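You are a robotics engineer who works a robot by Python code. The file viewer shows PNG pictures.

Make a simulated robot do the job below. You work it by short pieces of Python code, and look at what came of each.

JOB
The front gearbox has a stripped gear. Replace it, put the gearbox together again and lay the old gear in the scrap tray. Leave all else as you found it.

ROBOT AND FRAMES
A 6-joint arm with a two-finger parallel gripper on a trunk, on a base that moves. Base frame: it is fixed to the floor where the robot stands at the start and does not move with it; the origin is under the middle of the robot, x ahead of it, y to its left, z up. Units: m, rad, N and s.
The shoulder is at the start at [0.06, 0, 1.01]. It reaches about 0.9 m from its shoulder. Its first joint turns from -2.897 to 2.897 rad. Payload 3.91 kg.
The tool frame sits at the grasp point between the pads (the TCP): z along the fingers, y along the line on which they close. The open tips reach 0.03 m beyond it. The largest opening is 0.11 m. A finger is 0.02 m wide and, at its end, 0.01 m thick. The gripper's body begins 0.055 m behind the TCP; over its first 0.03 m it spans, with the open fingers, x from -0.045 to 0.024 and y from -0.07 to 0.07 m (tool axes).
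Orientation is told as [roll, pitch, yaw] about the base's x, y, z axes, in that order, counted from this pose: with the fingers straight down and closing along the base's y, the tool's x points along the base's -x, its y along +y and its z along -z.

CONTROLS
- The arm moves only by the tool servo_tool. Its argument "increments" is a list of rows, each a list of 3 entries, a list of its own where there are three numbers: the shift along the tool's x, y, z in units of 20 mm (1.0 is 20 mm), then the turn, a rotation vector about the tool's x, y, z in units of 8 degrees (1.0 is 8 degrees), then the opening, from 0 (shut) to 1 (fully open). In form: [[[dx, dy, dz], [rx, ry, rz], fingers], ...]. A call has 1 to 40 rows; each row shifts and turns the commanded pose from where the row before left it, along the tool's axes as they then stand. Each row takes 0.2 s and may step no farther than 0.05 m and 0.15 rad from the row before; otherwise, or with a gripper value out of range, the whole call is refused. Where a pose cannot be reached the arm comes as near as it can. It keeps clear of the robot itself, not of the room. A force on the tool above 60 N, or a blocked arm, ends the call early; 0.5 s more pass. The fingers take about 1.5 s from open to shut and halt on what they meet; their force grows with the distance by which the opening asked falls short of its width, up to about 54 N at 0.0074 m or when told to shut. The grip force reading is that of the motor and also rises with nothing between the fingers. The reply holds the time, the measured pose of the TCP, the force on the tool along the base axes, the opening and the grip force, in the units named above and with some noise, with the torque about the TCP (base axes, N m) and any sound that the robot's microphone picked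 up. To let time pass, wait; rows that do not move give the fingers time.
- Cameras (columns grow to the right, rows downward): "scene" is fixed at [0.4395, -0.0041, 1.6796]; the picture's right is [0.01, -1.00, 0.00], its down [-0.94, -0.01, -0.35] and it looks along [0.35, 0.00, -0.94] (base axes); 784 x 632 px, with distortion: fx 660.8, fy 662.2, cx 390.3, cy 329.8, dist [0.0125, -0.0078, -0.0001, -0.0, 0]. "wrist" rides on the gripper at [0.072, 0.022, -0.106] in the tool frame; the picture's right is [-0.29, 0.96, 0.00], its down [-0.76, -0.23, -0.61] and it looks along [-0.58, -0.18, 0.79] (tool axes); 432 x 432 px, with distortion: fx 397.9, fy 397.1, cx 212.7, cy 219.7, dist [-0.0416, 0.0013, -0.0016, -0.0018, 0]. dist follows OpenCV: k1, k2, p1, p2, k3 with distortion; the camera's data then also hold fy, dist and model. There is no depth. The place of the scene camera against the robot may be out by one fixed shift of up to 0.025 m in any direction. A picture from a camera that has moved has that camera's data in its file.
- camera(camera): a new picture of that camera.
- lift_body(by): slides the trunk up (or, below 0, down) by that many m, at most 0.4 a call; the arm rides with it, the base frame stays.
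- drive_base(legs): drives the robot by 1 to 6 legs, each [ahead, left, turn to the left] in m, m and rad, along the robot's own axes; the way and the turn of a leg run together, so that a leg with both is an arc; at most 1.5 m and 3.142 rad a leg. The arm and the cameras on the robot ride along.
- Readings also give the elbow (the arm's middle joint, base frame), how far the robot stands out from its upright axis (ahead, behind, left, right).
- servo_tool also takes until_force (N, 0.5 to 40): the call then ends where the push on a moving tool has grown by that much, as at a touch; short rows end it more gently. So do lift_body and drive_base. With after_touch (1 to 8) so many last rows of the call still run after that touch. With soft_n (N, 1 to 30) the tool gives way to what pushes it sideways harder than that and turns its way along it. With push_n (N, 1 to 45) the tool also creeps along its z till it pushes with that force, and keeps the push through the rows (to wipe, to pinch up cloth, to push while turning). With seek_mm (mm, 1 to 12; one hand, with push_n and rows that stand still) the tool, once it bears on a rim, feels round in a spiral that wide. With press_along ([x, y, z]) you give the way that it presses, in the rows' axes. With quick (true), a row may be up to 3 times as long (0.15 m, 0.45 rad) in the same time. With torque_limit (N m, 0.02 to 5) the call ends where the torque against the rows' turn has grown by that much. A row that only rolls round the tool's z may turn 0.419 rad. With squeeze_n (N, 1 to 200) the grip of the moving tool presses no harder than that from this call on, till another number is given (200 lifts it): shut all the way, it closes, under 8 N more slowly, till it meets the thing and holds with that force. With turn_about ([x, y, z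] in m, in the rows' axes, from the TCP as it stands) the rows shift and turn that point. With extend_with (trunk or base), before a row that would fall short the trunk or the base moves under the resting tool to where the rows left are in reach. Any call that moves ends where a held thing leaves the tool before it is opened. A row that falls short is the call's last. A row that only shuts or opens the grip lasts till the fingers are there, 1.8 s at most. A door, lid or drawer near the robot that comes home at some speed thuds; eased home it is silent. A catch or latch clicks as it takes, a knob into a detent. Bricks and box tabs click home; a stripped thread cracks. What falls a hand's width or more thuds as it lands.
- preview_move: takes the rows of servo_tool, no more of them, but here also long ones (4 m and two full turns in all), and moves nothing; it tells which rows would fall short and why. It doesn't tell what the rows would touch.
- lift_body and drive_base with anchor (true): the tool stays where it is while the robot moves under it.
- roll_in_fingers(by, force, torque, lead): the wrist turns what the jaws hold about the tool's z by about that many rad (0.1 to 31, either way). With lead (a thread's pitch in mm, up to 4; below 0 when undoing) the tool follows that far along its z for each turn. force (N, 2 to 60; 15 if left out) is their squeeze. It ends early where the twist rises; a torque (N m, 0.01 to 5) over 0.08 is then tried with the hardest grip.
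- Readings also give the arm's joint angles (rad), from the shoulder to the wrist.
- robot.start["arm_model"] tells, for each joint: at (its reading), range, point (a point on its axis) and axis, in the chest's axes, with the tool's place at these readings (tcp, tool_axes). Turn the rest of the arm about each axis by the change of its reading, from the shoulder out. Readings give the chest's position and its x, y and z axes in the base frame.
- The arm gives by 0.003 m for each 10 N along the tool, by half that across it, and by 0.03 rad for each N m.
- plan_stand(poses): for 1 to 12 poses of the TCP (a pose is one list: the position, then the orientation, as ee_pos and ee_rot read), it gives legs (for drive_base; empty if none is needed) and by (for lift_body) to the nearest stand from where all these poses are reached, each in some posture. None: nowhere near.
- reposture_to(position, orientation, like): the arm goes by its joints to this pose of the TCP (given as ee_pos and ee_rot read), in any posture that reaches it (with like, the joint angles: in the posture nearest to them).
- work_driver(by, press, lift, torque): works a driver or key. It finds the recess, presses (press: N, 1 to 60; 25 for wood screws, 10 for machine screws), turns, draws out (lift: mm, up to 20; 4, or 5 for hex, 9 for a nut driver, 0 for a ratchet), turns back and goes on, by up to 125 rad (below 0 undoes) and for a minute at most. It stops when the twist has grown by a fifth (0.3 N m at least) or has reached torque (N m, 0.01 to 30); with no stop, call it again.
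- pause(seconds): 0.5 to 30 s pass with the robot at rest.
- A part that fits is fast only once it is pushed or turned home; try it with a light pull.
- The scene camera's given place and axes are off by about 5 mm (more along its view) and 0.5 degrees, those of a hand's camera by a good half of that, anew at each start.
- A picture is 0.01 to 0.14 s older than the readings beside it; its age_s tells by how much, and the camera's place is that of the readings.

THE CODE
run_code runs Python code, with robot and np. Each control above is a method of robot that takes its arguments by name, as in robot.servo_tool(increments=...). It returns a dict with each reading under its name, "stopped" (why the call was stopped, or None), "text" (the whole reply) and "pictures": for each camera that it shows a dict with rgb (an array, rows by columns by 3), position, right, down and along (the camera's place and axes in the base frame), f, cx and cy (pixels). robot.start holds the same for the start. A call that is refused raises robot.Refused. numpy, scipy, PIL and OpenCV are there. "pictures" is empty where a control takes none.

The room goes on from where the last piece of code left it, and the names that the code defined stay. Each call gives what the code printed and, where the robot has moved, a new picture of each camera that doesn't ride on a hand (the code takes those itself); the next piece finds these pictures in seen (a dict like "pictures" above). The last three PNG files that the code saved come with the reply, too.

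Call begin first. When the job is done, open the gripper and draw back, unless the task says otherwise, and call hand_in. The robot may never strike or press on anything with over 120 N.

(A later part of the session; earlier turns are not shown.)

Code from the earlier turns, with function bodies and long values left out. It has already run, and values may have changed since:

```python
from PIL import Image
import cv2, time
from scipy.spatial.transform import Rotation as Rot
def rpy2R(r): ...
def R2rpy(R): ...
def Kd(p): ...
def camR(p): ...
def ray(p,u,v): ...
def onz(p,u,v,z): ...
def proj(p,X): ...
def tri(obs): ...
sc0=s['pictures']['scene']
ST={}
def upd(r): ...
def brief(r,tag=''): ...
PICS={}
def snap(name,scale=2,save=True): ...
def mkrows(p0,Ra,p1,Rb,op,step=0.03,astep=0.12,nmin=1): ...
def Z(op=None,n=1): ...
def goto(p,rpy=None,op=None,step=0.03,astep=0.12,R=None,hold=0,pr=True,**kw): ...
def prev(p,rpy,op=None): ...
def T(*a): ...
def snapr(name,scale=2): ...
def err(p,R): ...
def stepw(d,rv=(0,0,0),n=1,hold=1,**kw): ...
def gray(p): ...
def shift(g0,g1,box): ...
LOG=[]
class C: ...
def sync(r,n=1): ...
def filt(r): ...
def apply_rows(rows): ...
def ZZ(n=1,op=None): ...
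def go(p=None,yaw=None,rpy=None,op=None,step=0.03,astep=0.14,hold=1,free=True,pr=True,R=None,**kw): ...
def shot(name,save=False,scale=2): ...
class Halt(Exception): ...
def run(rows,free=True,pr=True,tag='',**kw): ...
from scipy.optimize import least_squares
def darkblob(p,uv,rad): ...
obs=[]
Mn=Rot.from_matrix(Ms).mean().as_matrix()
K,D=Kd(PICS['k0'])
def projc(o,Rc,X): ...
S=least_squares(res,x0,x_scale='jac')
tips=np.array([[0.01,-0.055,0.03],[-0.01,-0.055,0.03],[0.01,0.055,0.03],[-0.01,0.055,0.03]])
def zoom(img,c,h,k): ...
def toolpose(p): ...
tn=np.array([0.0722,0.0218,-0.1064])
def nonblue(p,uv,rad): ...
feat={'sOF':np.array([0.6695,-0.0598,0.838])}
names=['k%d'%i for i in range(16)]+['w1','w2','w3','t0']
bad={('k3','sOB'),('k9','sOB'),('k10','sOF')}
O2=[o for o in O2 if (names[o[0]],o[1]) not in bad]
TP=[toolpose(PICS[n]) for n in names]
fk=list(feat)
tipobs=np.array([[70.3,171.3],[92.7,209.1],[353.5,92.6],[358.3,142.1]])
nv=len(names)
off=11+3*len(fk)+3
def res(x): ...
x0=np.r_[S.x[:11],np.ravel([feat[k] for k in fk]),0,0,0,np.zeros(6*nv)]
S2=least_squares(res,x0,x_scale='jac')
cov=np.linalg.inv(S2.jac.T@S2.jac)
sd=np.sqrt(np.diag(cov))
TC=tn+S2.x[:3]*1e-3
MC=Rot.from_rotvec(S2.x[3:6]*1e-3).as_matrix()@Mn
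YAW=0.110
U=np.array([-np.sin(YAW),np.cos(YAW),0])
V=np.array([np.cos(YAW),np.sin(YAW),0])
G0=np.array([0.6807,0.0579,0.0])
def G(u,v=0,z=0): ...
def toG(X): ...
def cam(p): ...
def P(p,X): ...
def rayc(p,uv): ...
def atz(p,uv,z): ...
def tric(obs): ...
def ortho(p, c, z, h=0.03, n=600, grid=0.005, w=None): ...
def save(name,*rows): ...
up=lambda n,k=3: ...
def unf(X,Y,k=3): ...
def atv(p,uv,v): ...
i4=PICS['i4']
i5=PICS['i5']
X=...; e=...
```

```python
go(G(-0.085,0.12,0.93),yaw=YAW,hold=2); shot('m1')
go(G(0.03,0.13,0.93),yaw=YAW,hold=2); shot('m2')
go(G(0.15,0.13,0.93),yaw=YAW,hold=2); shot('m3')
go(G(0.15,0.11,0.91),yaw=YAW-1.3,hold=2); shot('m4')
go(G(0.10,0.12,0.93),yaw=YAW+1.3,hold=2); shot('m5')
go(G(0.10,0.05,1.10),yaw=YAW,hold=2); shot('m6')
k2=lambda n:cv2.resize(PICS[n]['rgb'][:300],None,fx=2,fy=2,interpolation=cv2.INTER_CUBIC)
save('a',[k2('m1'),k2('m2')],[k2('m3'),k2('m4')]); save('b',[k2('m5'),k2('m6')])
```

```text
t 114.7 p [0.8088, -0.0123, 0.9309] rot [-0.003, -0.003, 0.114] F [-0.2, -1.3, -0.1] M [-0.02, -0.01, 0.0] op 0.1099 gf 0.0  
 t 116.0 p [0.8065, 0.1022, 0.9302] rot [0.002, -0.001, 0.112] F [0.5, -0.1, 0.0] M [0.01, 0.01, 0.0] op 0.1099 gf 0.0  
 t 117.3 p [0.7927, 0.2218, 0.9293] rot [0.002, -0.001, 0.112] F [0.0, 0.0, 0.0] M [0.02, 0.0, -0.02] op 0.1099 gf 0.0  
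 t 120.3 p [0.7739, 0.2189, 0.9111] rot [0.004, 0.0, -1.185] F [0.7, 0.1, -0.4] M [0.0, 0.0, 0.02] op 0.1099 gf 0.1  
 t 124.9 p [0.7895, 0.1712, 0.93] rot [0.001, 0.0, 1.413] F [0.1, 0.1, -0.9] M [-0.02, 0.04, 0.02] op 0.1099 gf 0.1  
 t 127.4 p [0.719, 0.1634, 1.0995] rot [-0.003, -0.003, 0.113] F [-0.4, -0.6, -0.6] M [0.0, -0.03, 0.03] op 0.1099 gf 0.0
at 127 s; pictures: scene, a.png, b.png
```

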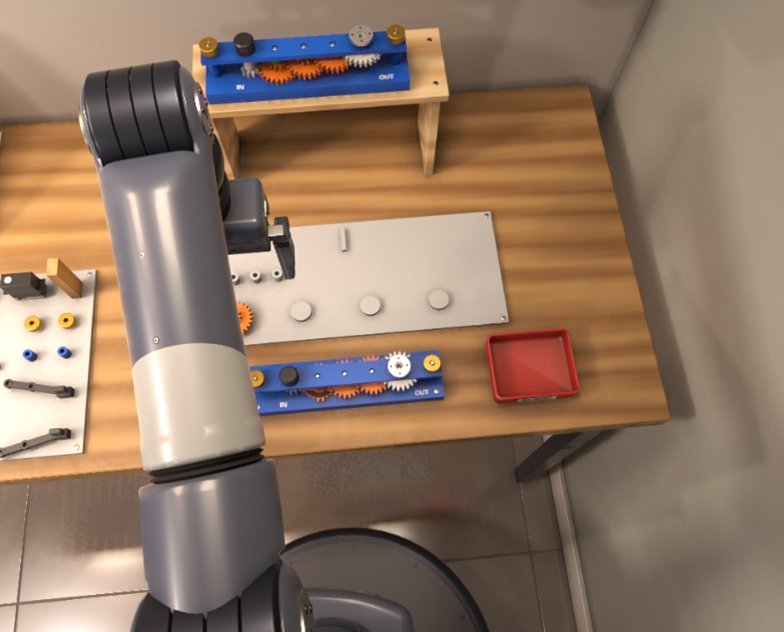

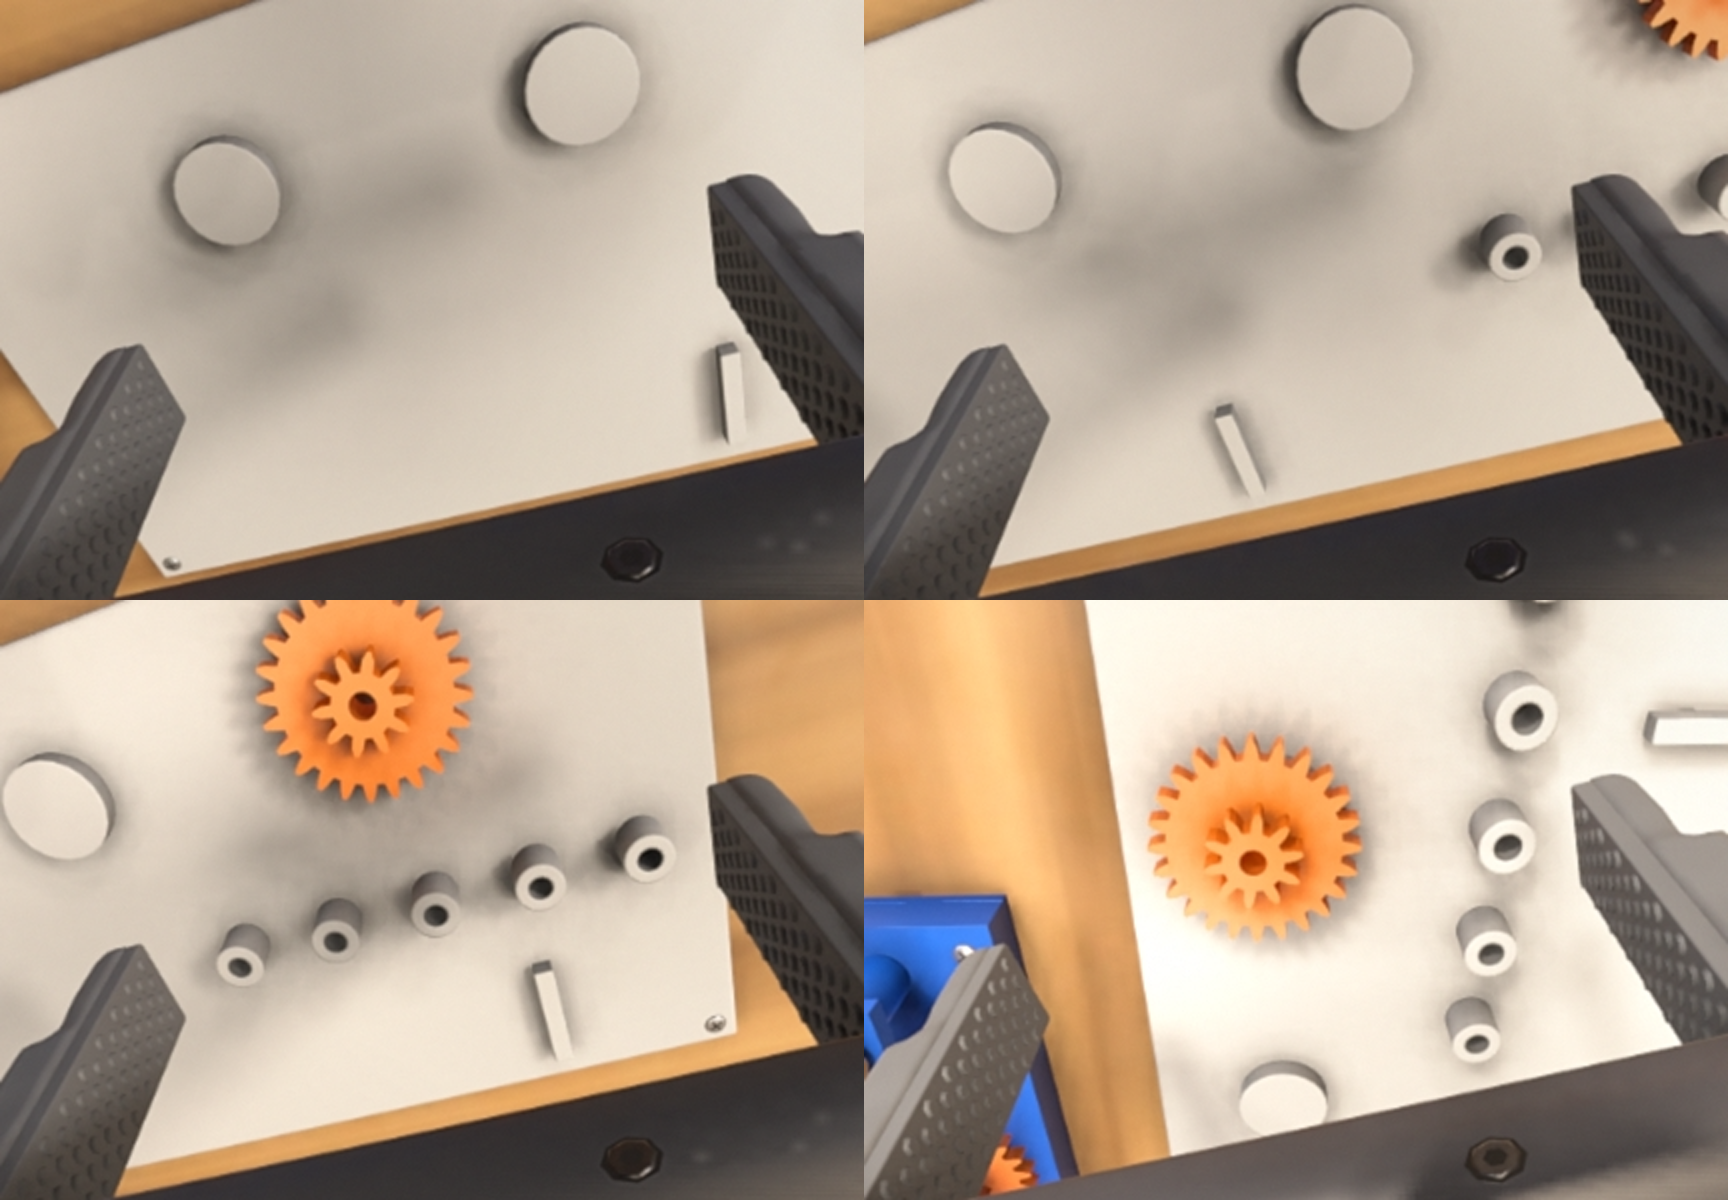

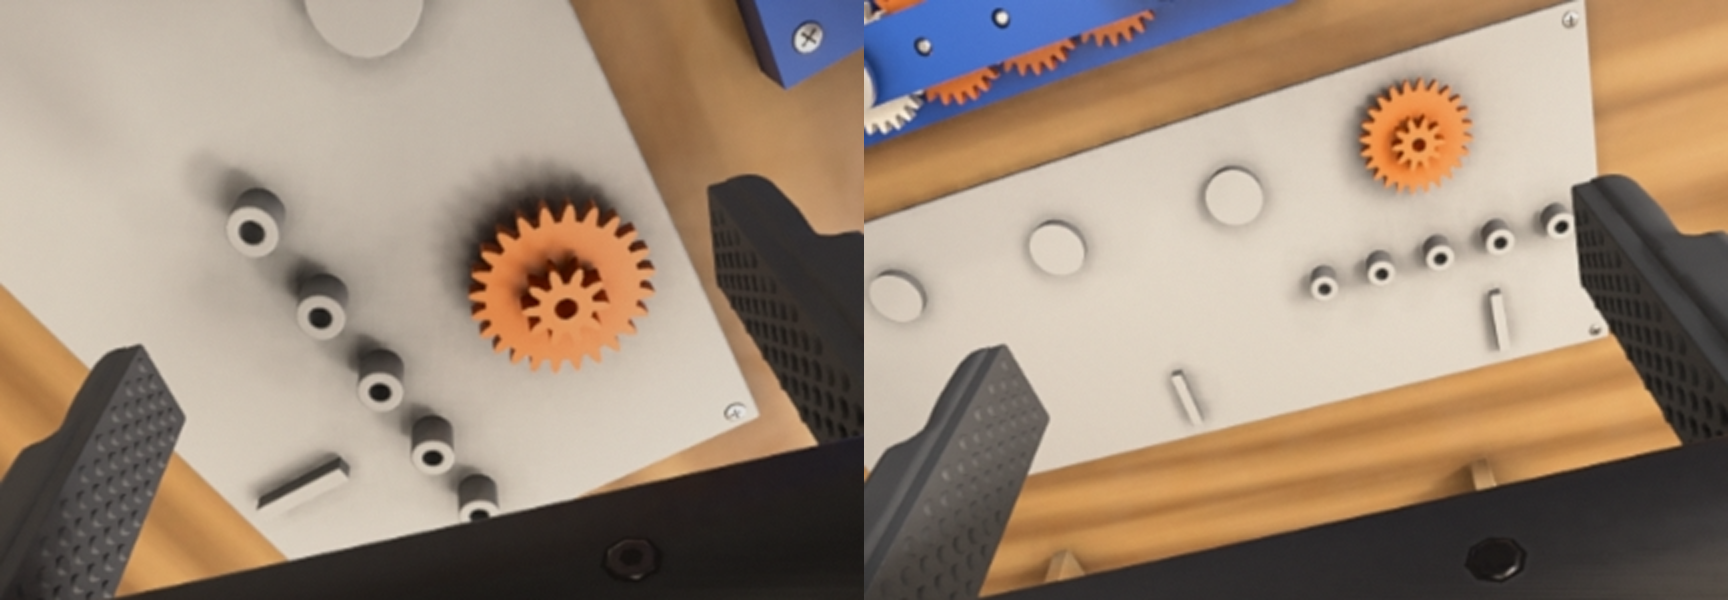

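```python
OFFS=dict(m1=(0,0),m2=(864,0),m3=(0,600),m4=(864,600),m5=(0,0),m6=(864,0),w1=(0,0),w2=(0,0),t0=(0,0))
def T(tag,*a):
    X,e=tric([(PICS[n],((u-OFFS[n][0]+0.5)/2-0.5,(v-OFFS[n][1]+0.5)/2-0.5)) for n,u,v in a]); print(tag,toG(X).round(4),X.round(4),e); return X
T('spare top',('m3',362,706),('m4',1253,862),('m5',567,308),('m6',1418,145))
T('d1',('m2',1355,68),('m3',56,809),('m4',1283,1104),('m6',1234,196),('w2',594,403))
T('d2',('m1',582,86),('m2',1002,181),('m6',1057,249),('w2',377,455))
T('d3',('m1',227,193),('m6',896,297),('t0',188,512))
T('sock5',('m2',1515,257),('m3',240,966),('m4',1476,1043),('m5',252,232),('m6',1324,288))
T('rail1 front',('m3',543,973),('m4',1654,729),('m5',343,471),('m6',1497,295))
T('rail1 back',('m3',564,1058),('m5',263,510),('m6',1503,348))
T('rail2 front',('m1',730,354),('m2',1225,416),('m6',1179,377))
T('rail2 back',('m1',736,441),('m2',1259,496),('m6',1198,421))
T('mat screw',('m3',715,1023),('m6',1596,329))
T('mat screw2',('m5',735,411),('m6',1571,19))
print(toG(atz(PICS['m1'],(85.5,281.5),0.8245)))
print('leg',toG(atz(PICS['m6'],((1481-864)/2,462/2),0.82)),toG(atz(PICS['m6'],((1062-864)/2,553/2),0.82)))
print('scene leg',toG(onz(sc0,236,188,0.82)),toG(onz(sc0,429,175,0.82)))
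for z in (0.95,0.98,1.0,1.02): print(z,toG(onz(sc0,320,108,z)),toG(onz(sc0,438,103,z)))
save('a',[ortho(PICS[n],G(0.1445,0.108),0.836,0.03,600) for n in('m4','m5')])
```

```text
spare top [0.1447 0.1024 0.8463] [0.7666 0.213  0.8463] [0.3, 0.2, 0.3, 0.4]
d1 [0.0548 0.1071 0.8308] [0.7811 0.1241 0.8308] [0.4, 0.3, 0.3, 0.7, 0.1]
d2 [-0.0398  0.1069  0.8312] [0.7913 0.0301 0.8312] [0.8, 1.2, 0.7, 0.8]
d3 [-0.1349  0.1071  0.83  ] [ 0.802  -0.0645  0.83  ] [0.7, 0.6, 0.3]
sock5 [0.0846 0.1632 0.8388] [0.8336 0.1599 0.8388] [0.6, 0.5, 0.3, 0.1, 0.6]
rail1 front [0.1696 0.1959 0.8308] [0.8568 0.248  0.8308] [0.5, 0.3, 0.6, 1.3]
rail1 back [0.1694 0.2307 0.8303] [0.8914 0.2516 0.8303] [0.5, 0.4, 0.3]
rail2 front [-0.0097  0.1972  0.8297] [0.8778 0.0699 0.8297] [1.1, 1.2, 1.3]
rail2 back [-0.0099  0.2304  0.8313] [0.9108 0.0734 0.8313] [0.5, 1.4, 1.0]
mat screw [0.2212 0.2371 0.8234] [0.892  0.3038 0.8234] [0.7, 0.7]
mat screw2 [0.2212 0.0745 0.8244] [0.7305 0.2859 0.8244] [0.5, 0.5]
[-0.22160421  0.23615155  0.8245    ]
leg [0.14710496 0.31827512 0.82      ] [-0.14466642  0.31844774  0.82      ]
scene leg [0.14256092 0.32707317 0.82      ] [-0.15044092  0.32141929  0.82      ]
0.95 [0.00084199 0.35480102 0.95      ] [-0.15860315  0.34739089  0.95      ]
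0.98 [-0.00063781  0.33007448  0.98      ] [-0.15352682  0.32296905  0.98      ]
1.0 [-0.00162434  0.31359012  1.        ] [-0.1501426   0.30668781  1.        ]
1.02 [-0.00261087  0.29710576  1.02      ] [-0.14675838  0.29040658  1.02      ]
at 127 s; pictures: a.png
```

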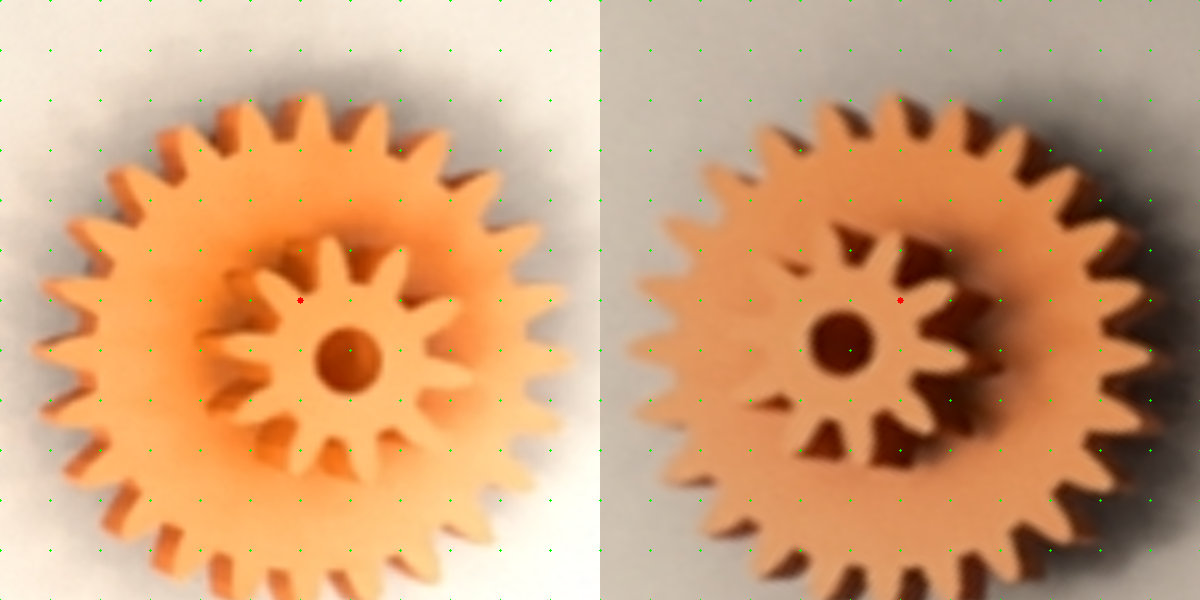

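```python
YG=YAW-np.pi/2
TIP=0.030
def O(w): return min(1.0,w/0.11)
def ghere(): return (toG(C.p)-[0,0,TIP]).round(4)
def gog(u=None,v=None,zt=None,**kw):
    g=toG(C.p); u=g[0] if u is None else u; v=g[1] if v is None else v; z=g[2] if zt is None else zt+TIP
    return go(G(u,v,z),**kw)
def camC(): return C.p+C.R@TC, C.R@MC
def shotC(name):
    # picture whose pose is a blend of the tracked command and the two readings
    p=shot(name); pt,Rt=toolpose(p); w=0.5 if C.n>=4 else 0.2
    pt=(1-w)*pt+w*C.p; p['tool']=(pt,Rt); p['cam']=(pt+Rt@TC,Rt@MC); return p
def big(p,k=2): return cv2.resize(p['rgb'][:300],None,fx=k,fy=k,interpolation=cv2.INTER_CUBIC)
def meanF(n=6):
    r=run(ZZ(n),free=False,pr=False); print('meanF',r.get('mean force'),'M',r['moment'],'op',r['opening'],'gf',r['finger_force'],'p',(toG(r['ee_pos'])-[0,0,TIP]).round(4),'cmd',ghere()); return np.array(r.get('mean force'))
uK=0.0684
gog(uK,0,0.93,yaw=YG+np.radians(15),op=O(0.036))
gog(uK,0,0.895,hold=2)
p=shotC('h'); meanF()
save('a',[big(p),ortho(p,G(uK),0.8885,0.02,600)])
```

```text
t 129.9 p [0.6725, 0.1263, 0.9581] rot [-0.002, 0.002, -1.197] F [0.1, -0.3, 0.6] M [0.03, 0.0, -0.03] op 0.0363 gf 0.1  
 t 131.1 p [0.6734, 0.1257, 0.9252] rot [-0.001, 0.002, -1.194] F [-0.9, -0.8, 0.1] M [-0.02, 0.03, 0.01] op 0.0363 gf 0.0  
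meanF [0.15, -0.11, 0.0] M [-0.02, -0.01, -0.05] op 0.0363 gf 0.1 p [0.0682 0.0002 0.8953] cmd [0.0684 0.     0.895 ]
at 132 s; pictures: scene, a.png
```

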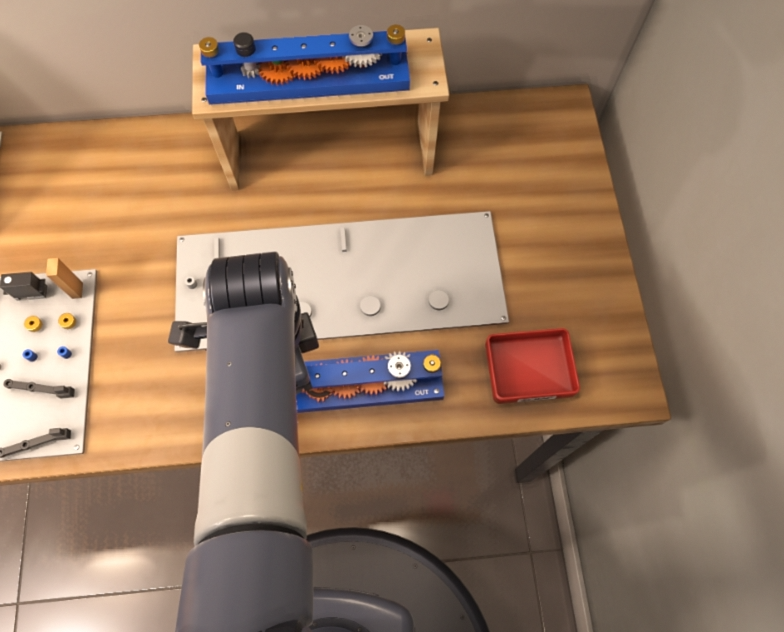

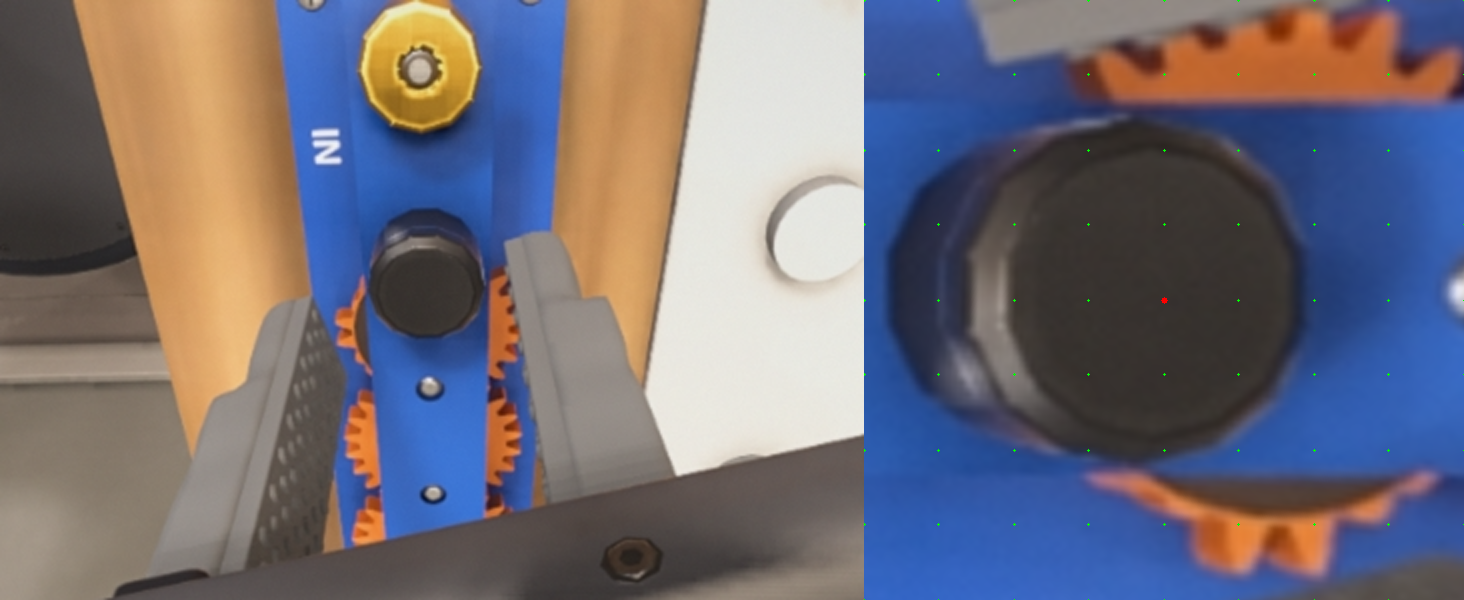

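```python
def grip(sq,op=0.0):
    r=run(ZZ(1,op)+ZZ(2,op),free=False,pr=False,squeeze_n=sq); return meanF()
gog(uK,0.0005,0.875,step=0.004,until_force=5)
F=grip(30)
p=shotC('h'); save('a',big(p))
```

```text
t 134.1 p [0.6739, 0.1263, 0.9068] rot [-0.001, 0.002, -1.194] F [-0.3, 0.4, 0.7] M [0.02, -0.02, -0.01] op 0.0363 gf 0.1  
meanF [-0.7, -1.47, 1.19] M [-0.05, 0.02, -0.03] op 0.0224 gf 26.5 p [0.0692 0.001  0.877 ] cmd [0.0684 0.0005 0.8751]
at 137 s; pictures: scene, a.png
```

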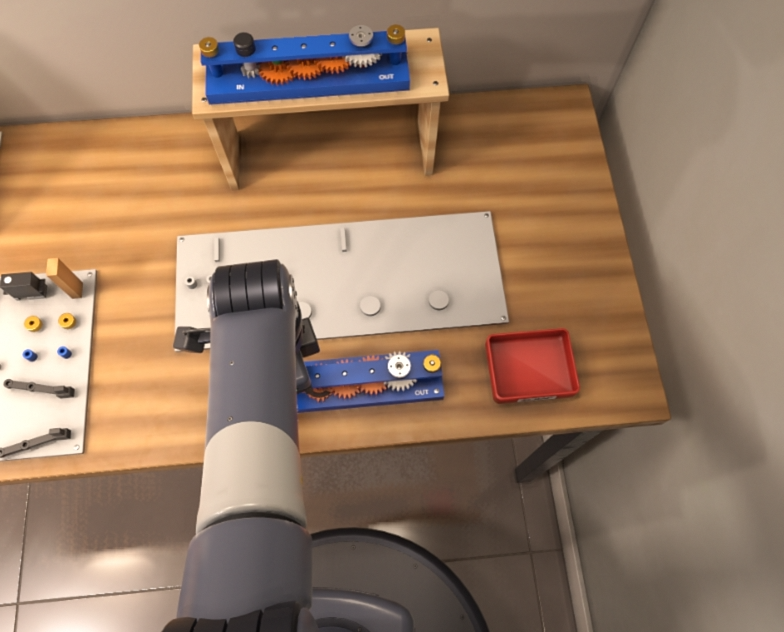

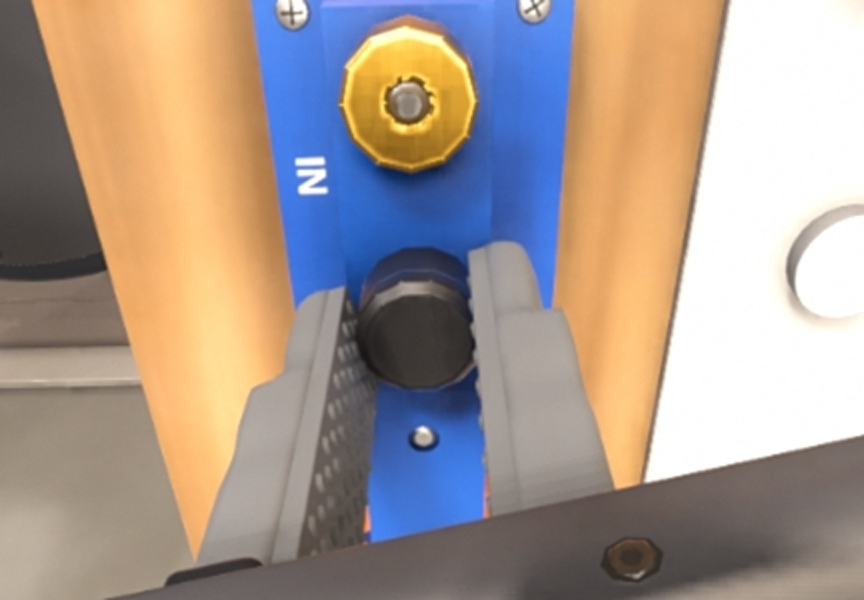

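```python
def fG(r):
    f=np.array(r.get('mean force',r['wrist_force'])); return np.array([f@U,f@V,f[2]]).round(1)
def mG(r):
    f=np.array(r['moment']); return np.array([f@U,f@V,f[2]]).round(2)
def nudge(du=0,dv=0,dz=0,dyaw=0,hold=3,n=1,pr=True,**kw):
    d=U*du+V*dv+[0,0,dz]
    rows=mkrows(C.p,C.R,C.p+d,Rot.from_rotvec([0,0,dyaw]).as_matrix()@C.R,C.op,0.03,0.12,nmin=n)+ZZ(hold)
    r=run(rows,free=False,pr=False,**kw)
    if pr: line(r)
    return r
def line(r,tag=''):
    snd=[l for l in r['text'].split('\n') if any(k in l.lower() for k in ['sound','click','thud','heard'])]
    print(tag,'cmd',(ghere()*1000).round(1),'meas',((toG(r['ee_pos'])-[0,0,TIP])*1000).round(1),'yaw',r['ee_rot'][2],'F',fG(r),'M',mG(r),'op',r['opening'],r['stopped'] or '',*snd)
REC={'knob':dict(g=ghere(),yaw=R2rpy(C.R)[2])}
for i in range(14):
    r=nudge(dz=0.001)
    if fG(r)[2]<-18: break
p=shotC('h'); save('a',big(p))
```

```text
cmd [ 68.4   0.5 876.1] meas [ 68.9   1.1 876.7] yaw -1.197 F [-0.2 -0.6  0.1] M [ 0.03 -0.03  0.  ] op 0.0224 
 cmd [ 68.4   0.5 877.1] meas [ 68.1   0.4 876.1] yaw -1.197 F [-0.   0.2 -0.2] M [-0.   -0.05 -0.02] op 0.0224 
 cmd [ 68.4   0.5 878.1] meas [ 68.3   1.  878.1] yaw -1.197 F [-1.2 -0.2 -0.5] M [ 0.04 -0.05  0.03] op 0.0224 
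 cmd [ 68.4   0.5 879.1] meas [ 69.3   0.9 878.6] yaw -1.197 F [-0.5 -0.5 -0.3] M [-0.02 -0.04 -0.01] op 0.0224 
 cmd [ 68.4   0.5 880.1] meas [ 69.4   1.2 879.1] yaw -1.197 F [-1.6 -0.7 -0.6] M [ 0.01 -0.07  0.  ] op 0.0224 
 cmd [ 68.4   0.5 881.1] meas [ 68.7   1.8 881.6] yaw -1.197 F [-1.8 -0.7 -0.7] M [ 0.04 -0.08 -0.03] op 0.0224 
 cmd [ 68.4   0.5 882.1] meas [ 68.2   0.9 881.4] yaw -1.197 F [-1.9  0.3 -0.4] M [ 0.01 -0.08  0.01] op 0.0224 
 cmd [ 68.4   0.5 883.1] meas [ 68.1   1.6 883.5] yaw -1.197 F [-1.8 -0.2 -0.6] M [ 0.03 -0.1   0.01] op 0.0224 
 cmd [ 68.4   0.5 884.1] meas [ 68.2   0.7 885.2] yaw -1.197 F [-1.5 -0.5 -0.6] M [ 0.02 -0.09 -0.02] op 0.0224 
 cmd [ 68.4   0.5 885.1] meas [ 68.    0.6 885.5] yaw -1.197 F [-0.3  0.   0.1] M [ 0.01 -0.04  0.01] op 0.0224 
 cmd [ 68.4   0.5 886.1] meas [ 68.4   0.5 887.1] yaw -1.197 F [-0.5  0.  -0.4] M [-0.01 -0.03  0.  ] op 0.0224 
 cmd [ 68.4   0.5 887.1] meas [ 68.8  -0.  887.1] yaw -1.197 F [ 0.1 -0.4  0. ] M [ 0.01 -0.01 -0.02] op 0.0224 
 cmd [ 68.4   0.5 888.1] meas [ 68.6   1.1 888. ] yaw -1.197 F [-0.4  0.4  0.2] M [-0.03 -0.01 -0.04] op 0.0224 
 cmd [ 68.4   0.5 889.1] meas [ 69.3   1.3 890.3] yaw -1.197 F [-0.7 -0.1 -0.6] M [ 0.01 -0.02  0.04] op 0.0224
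at 150 s; pictures: scene, a.png
```

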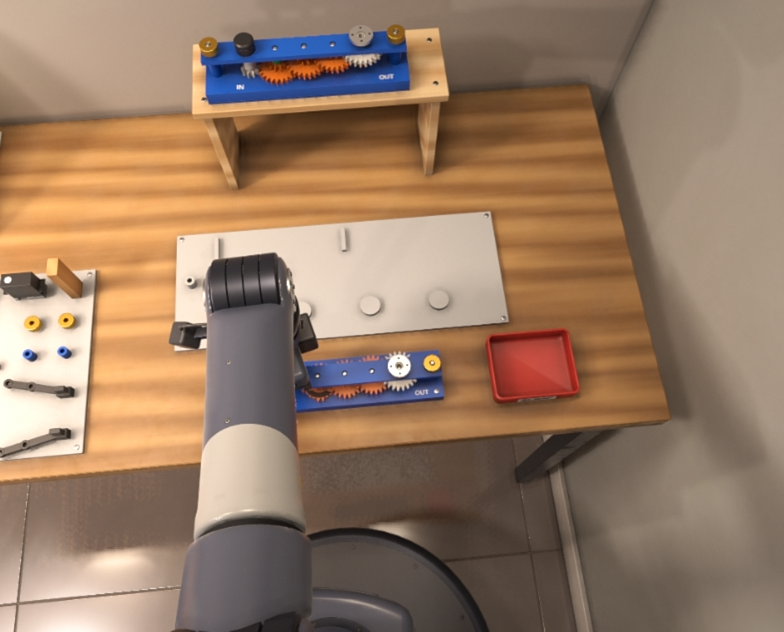

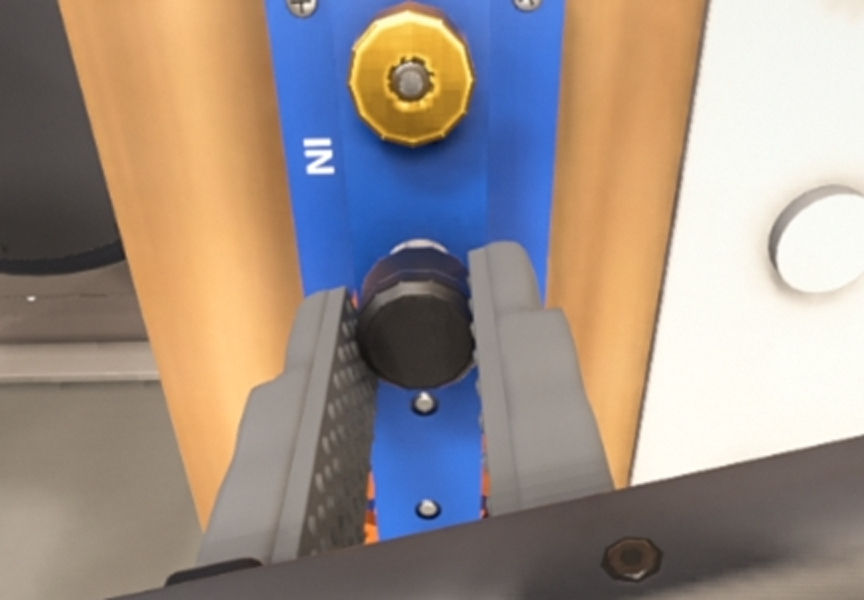

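```python
gog(zt=0.905,step=0.005); gog(zt=0.92,hold=2)
p=shotC('h'); PICS['knob_hand']=p
gog(u=0.045,zt=0.91,hold=2); q=shotC('inshaft0')
save('a',[big(p),big(q)],[ortho(p,G(uK),0.881,0.012,600,0.002),ortho(q,G(uK),0.881,0.012,600,0.002)])
```

```text
t 151.1 p [0.6739, 0.1257, 0.9363] rot [-0.004, 0.0, -1.197] F [-0.7, -0.3, -0.1] M [0.0, 0.03, 0.0] op 0.0224 gf 26.2  
    heard: pop
 t 152.0 p [0.6737, 0.1268, 0.9512] rot [-0.004, 0.0, -1.197] F [-0.2, -0.2, 0.0] M [0.0, 0.0, 0.0] op 0.0224 gf 26.3  
 t 153.0 p [0.6756, 0.1025, 0.9407] rot [0.003, 0.002, -1.196] F [-0.2, 0.7, 0.6] M [-0.01, 0.02, -0.01] op 0.0224 gf 25.6
at 153 s; pictures: scene, a.png
```

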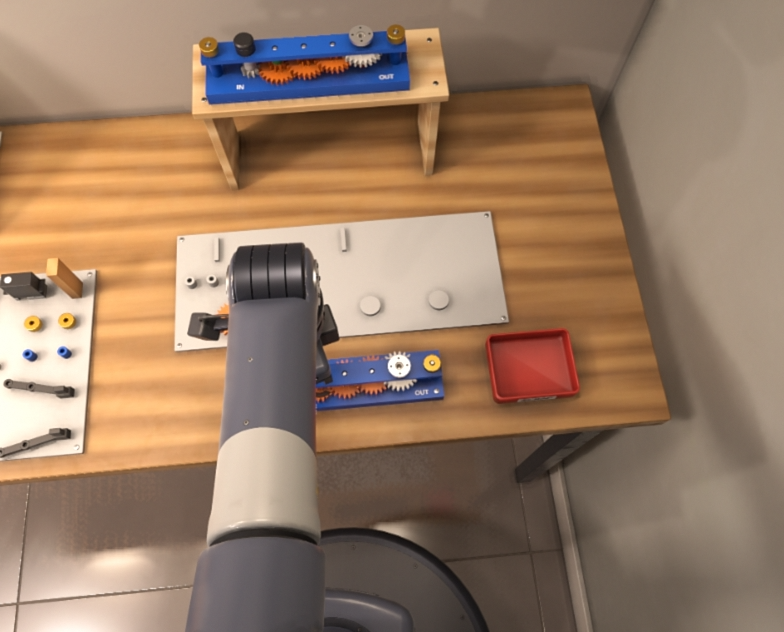

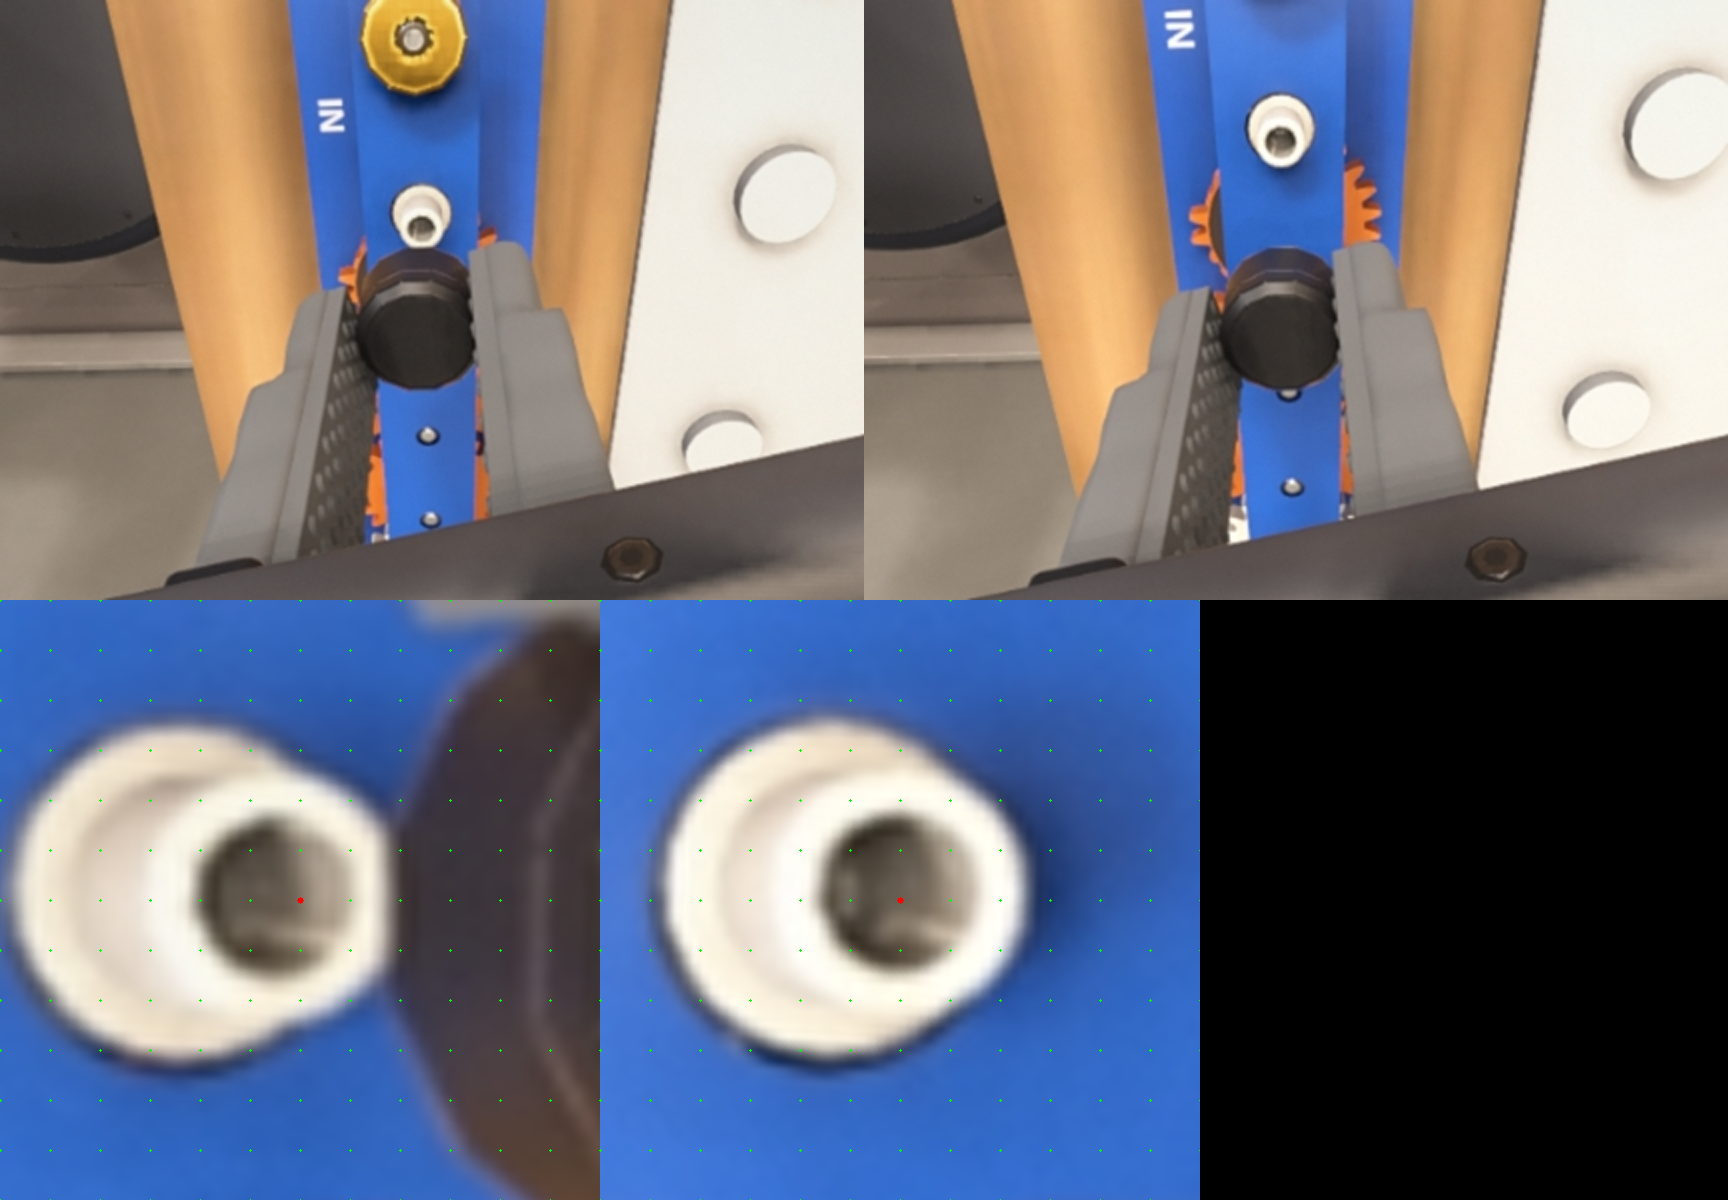

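```python
def touch(dz,f=2.5,step=0.0006,pr=True,**kw):
    n=int(np.ceil(abs(dz)/step))
    rows=mkrows(C.p,C.R,C.p+[0,0,dz],C.R,C.op,1,1,nmin=n)
    r=run(rows,free=False,pr=False,until_force=f,**kw)
    if pr: line(r,'touch')
    return r
def release(w,lift=0.02):
    r=run(ZZ(1,O(w))+ZZ(2,O(w)),free=False,pr=False); line(r,'open')
    if lift:
        r=run(mkrows(C.p,C.R,C.p+[0,0,lift],C.R,C.op,0.005,1)+ZZ(2),pr=False); line(r,'up')
def putdown(u,v,zt,w,yaw=None,travel=0.92,lift=0.022):
    gog(zt=max(travel,ghere()[2]),pr=False,hold=0)
    gog(u,v,travel,yaw=yaw,pr=False)
    gog(zt=zt+0.012,pr=False,step=0.02); gog(zt=zt+0.004,step=0.004,pr=False,hold=2)
    r=touch(-0.009)
    if not r['stopped']: raise Halt('no touch')
    nudge(hold=3)
    g=ghere()
    release(w,lift); return g
REC['knob']['park']=putdown(-0.075,0.19,0.827,0.034); REC['knob']['pyaw']=R2rpy(C.R)[2]
p=shotC('knob_park'); save('a',[big(p),ortho(p,G(-0.075,0.19),0.8395,0.02,600)])
```

```text
touch cmd [-73.2 191.2 829.2] meas [-73.2 191.2 829.2] yaw -1.196 F [ 0.6 -0.4  0.3] M [0.02 0.   0.  ] op 0.0224 stopped in row 9: the force on the tool changed by as much as was asked; the commanded pose now lies on the row's line, as far along as the tool got
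 cmd [-73.2 191.2 829.2] meas [-73.3 191.2 829.3] yaw -1.196 F [ 0.4 -0.1  0.2] M [-0.02 -0.02  0.01] op 0.0224 
open cmd [-73.2 191.2 829.2] meas [-75.6 190.6 829.1] yaw -1.196 F [ 0.  -0.  -0.2] M [ 0.05  0.01 -0.03] op 0.0342 
up cmd [-73.4 190.8 850.8] meas [-73.6 190.4 850.4] yaw -1.196 F [-0.  -0.1  0.2] M [ 0.03  0.04 -0.01] op 0.0342
at 165 s; pictures: scene, a.png
```

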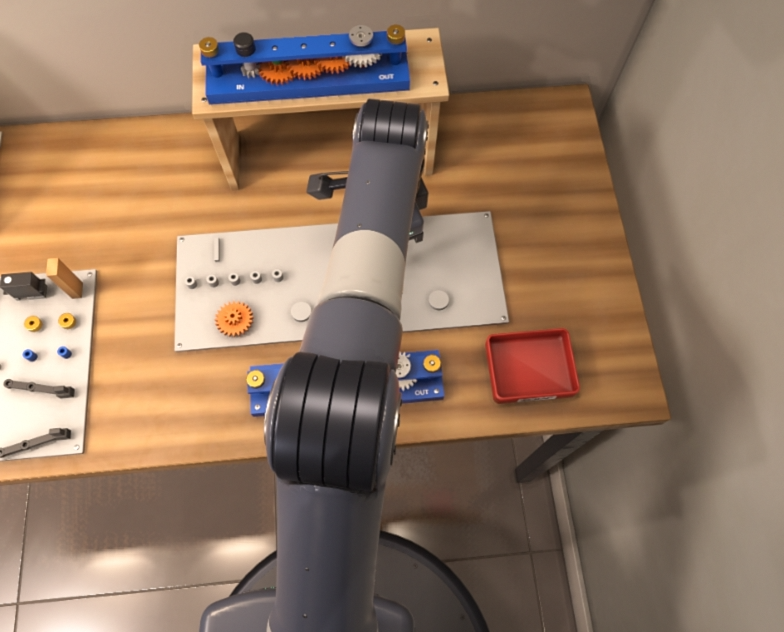

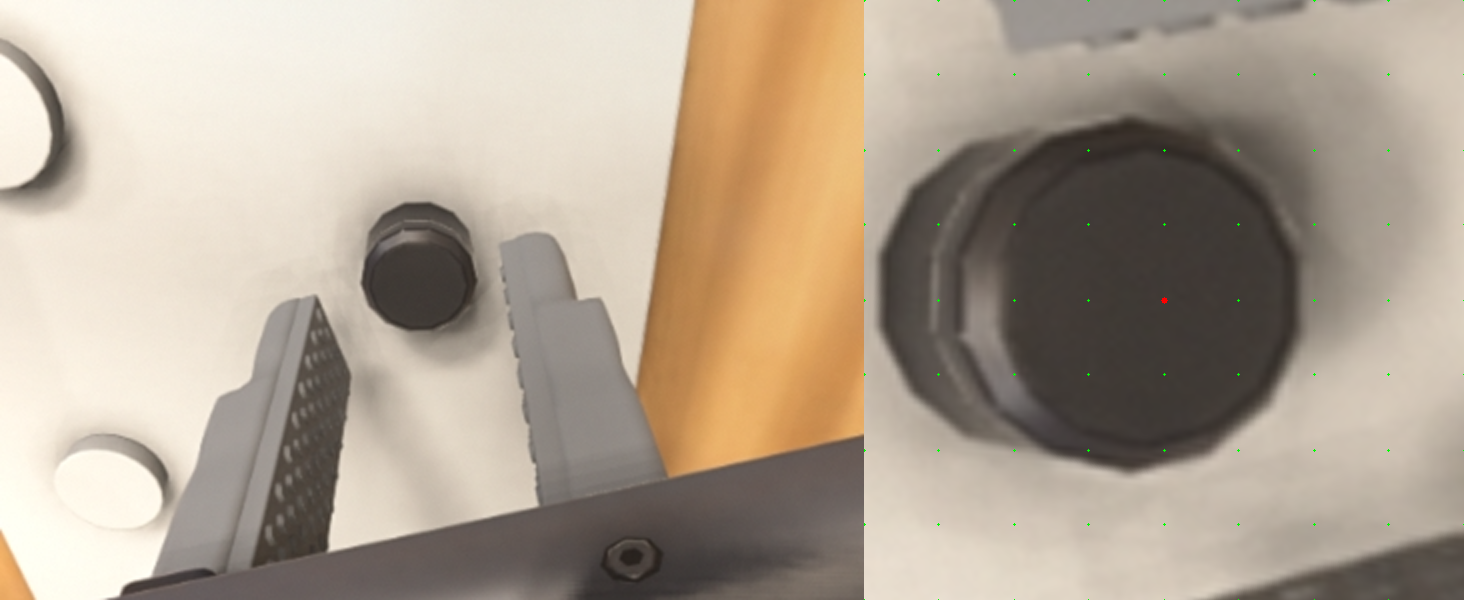

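```python
def run(rows,free=True,pr=True,tag='',**kw):
    while rows:
        ch=rows[:40]; rows=rows[40:]
        p0,Ra=C.p.copy(),C.R.copy()
        r=upd(robot.servo_tool(increments=ch,**kw)); LOG.append(r)
        apply_rows(ch)
        dev=np.linalg.norm(ST['p']-C.p); adev=np.linalg.norm(Rot.from_matrix(ST['R']@C.R.T).as_rotvec())
        special=any(k in kw for k in('soft_n','push_n'))
        if r['stopped'] or special: 
            d=C.p-p0; L=np.linalg.norm(d)
            if not special and "on the row's line" in r['stopped'] and L>1e-4 and np.allclose(Ra,C.R,atol=1e-6) and 'after_touch' not in kw:
                C.p=p0+d/L*((ST['p']-p0)@d/L); C.n=min(C.n,3)
            else: sync(r)
            if r['stopped'] and not special and not any(k in kw for k in('until_force','torque_limit')):
                print(r['text']); raise Halt('stopped')
        elif 'short' in r['text'] or (free and (dev>0.004 or adev>0.025)):
            print(r['text'],dev,adev); sync(r); raise Halt('deviation')
        elif free: filt(r)
        if r['stopped']: break
    if pr: brief(r,tag)
    return r
def line(r,tag=''):
    snd=[l for l in r['text'].split('\n') if any(k in l.lower() for k in ['sound','click','thud','heard'])]
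    print(tag,'cmd',(ghere()*1000).round(1),'meas',((toG(r['ee_pos'])-[0,0,TIP])*1000).round(1),'yaw',r['ee_rot'][2],'F',fG(r),'M',mG(r),'op',r['opening'],(r['stopped'] or '')[:70],*snd)
uF=-0.0685
gog(zt=0.92,pr=False); gog(uF,0,0.92,yaw=YG,op=O(0.04),pr=False); gog(zt=0.89,hold=2)
p=shotC('h'); save('a',[big(p),ortho(p,G(uF),0.8833,0.02,600)])
def flange_meas(p,c,z,yaw0=YAW):
    a=yaw0+np.arange(4)*np.pi/2; H=np.r_[c[:2],z]+0.01*np.c_[np.cos(a),np.sin(a),0*a]
    uv=P(p,H); q=[darkblob(p,u,7) for u in uv]; X=np.array([atz(p,u,z) for u in q])
    return toG(X.mean(0)), np.linalg.norm(X-X.mean(0),axis=1)
print(flange_meas(p,G(uF),0.8833))
```

```text
t 168.9 p [0.6874, -0.0115, 0.9201] rot [0.001, -0.002, -1.462] F [0.5, 1.0, 0.2] M [0.0, -0.02, -0.01] op 0.0403 gf 0.1  
(array([-0.06775604,  0.00058658,  0.8833    ]), array([0.0099235 , 0.00987774, 0.00995572, 0.0098944 ]))
at 169 s; pictures: scene, a.png
```

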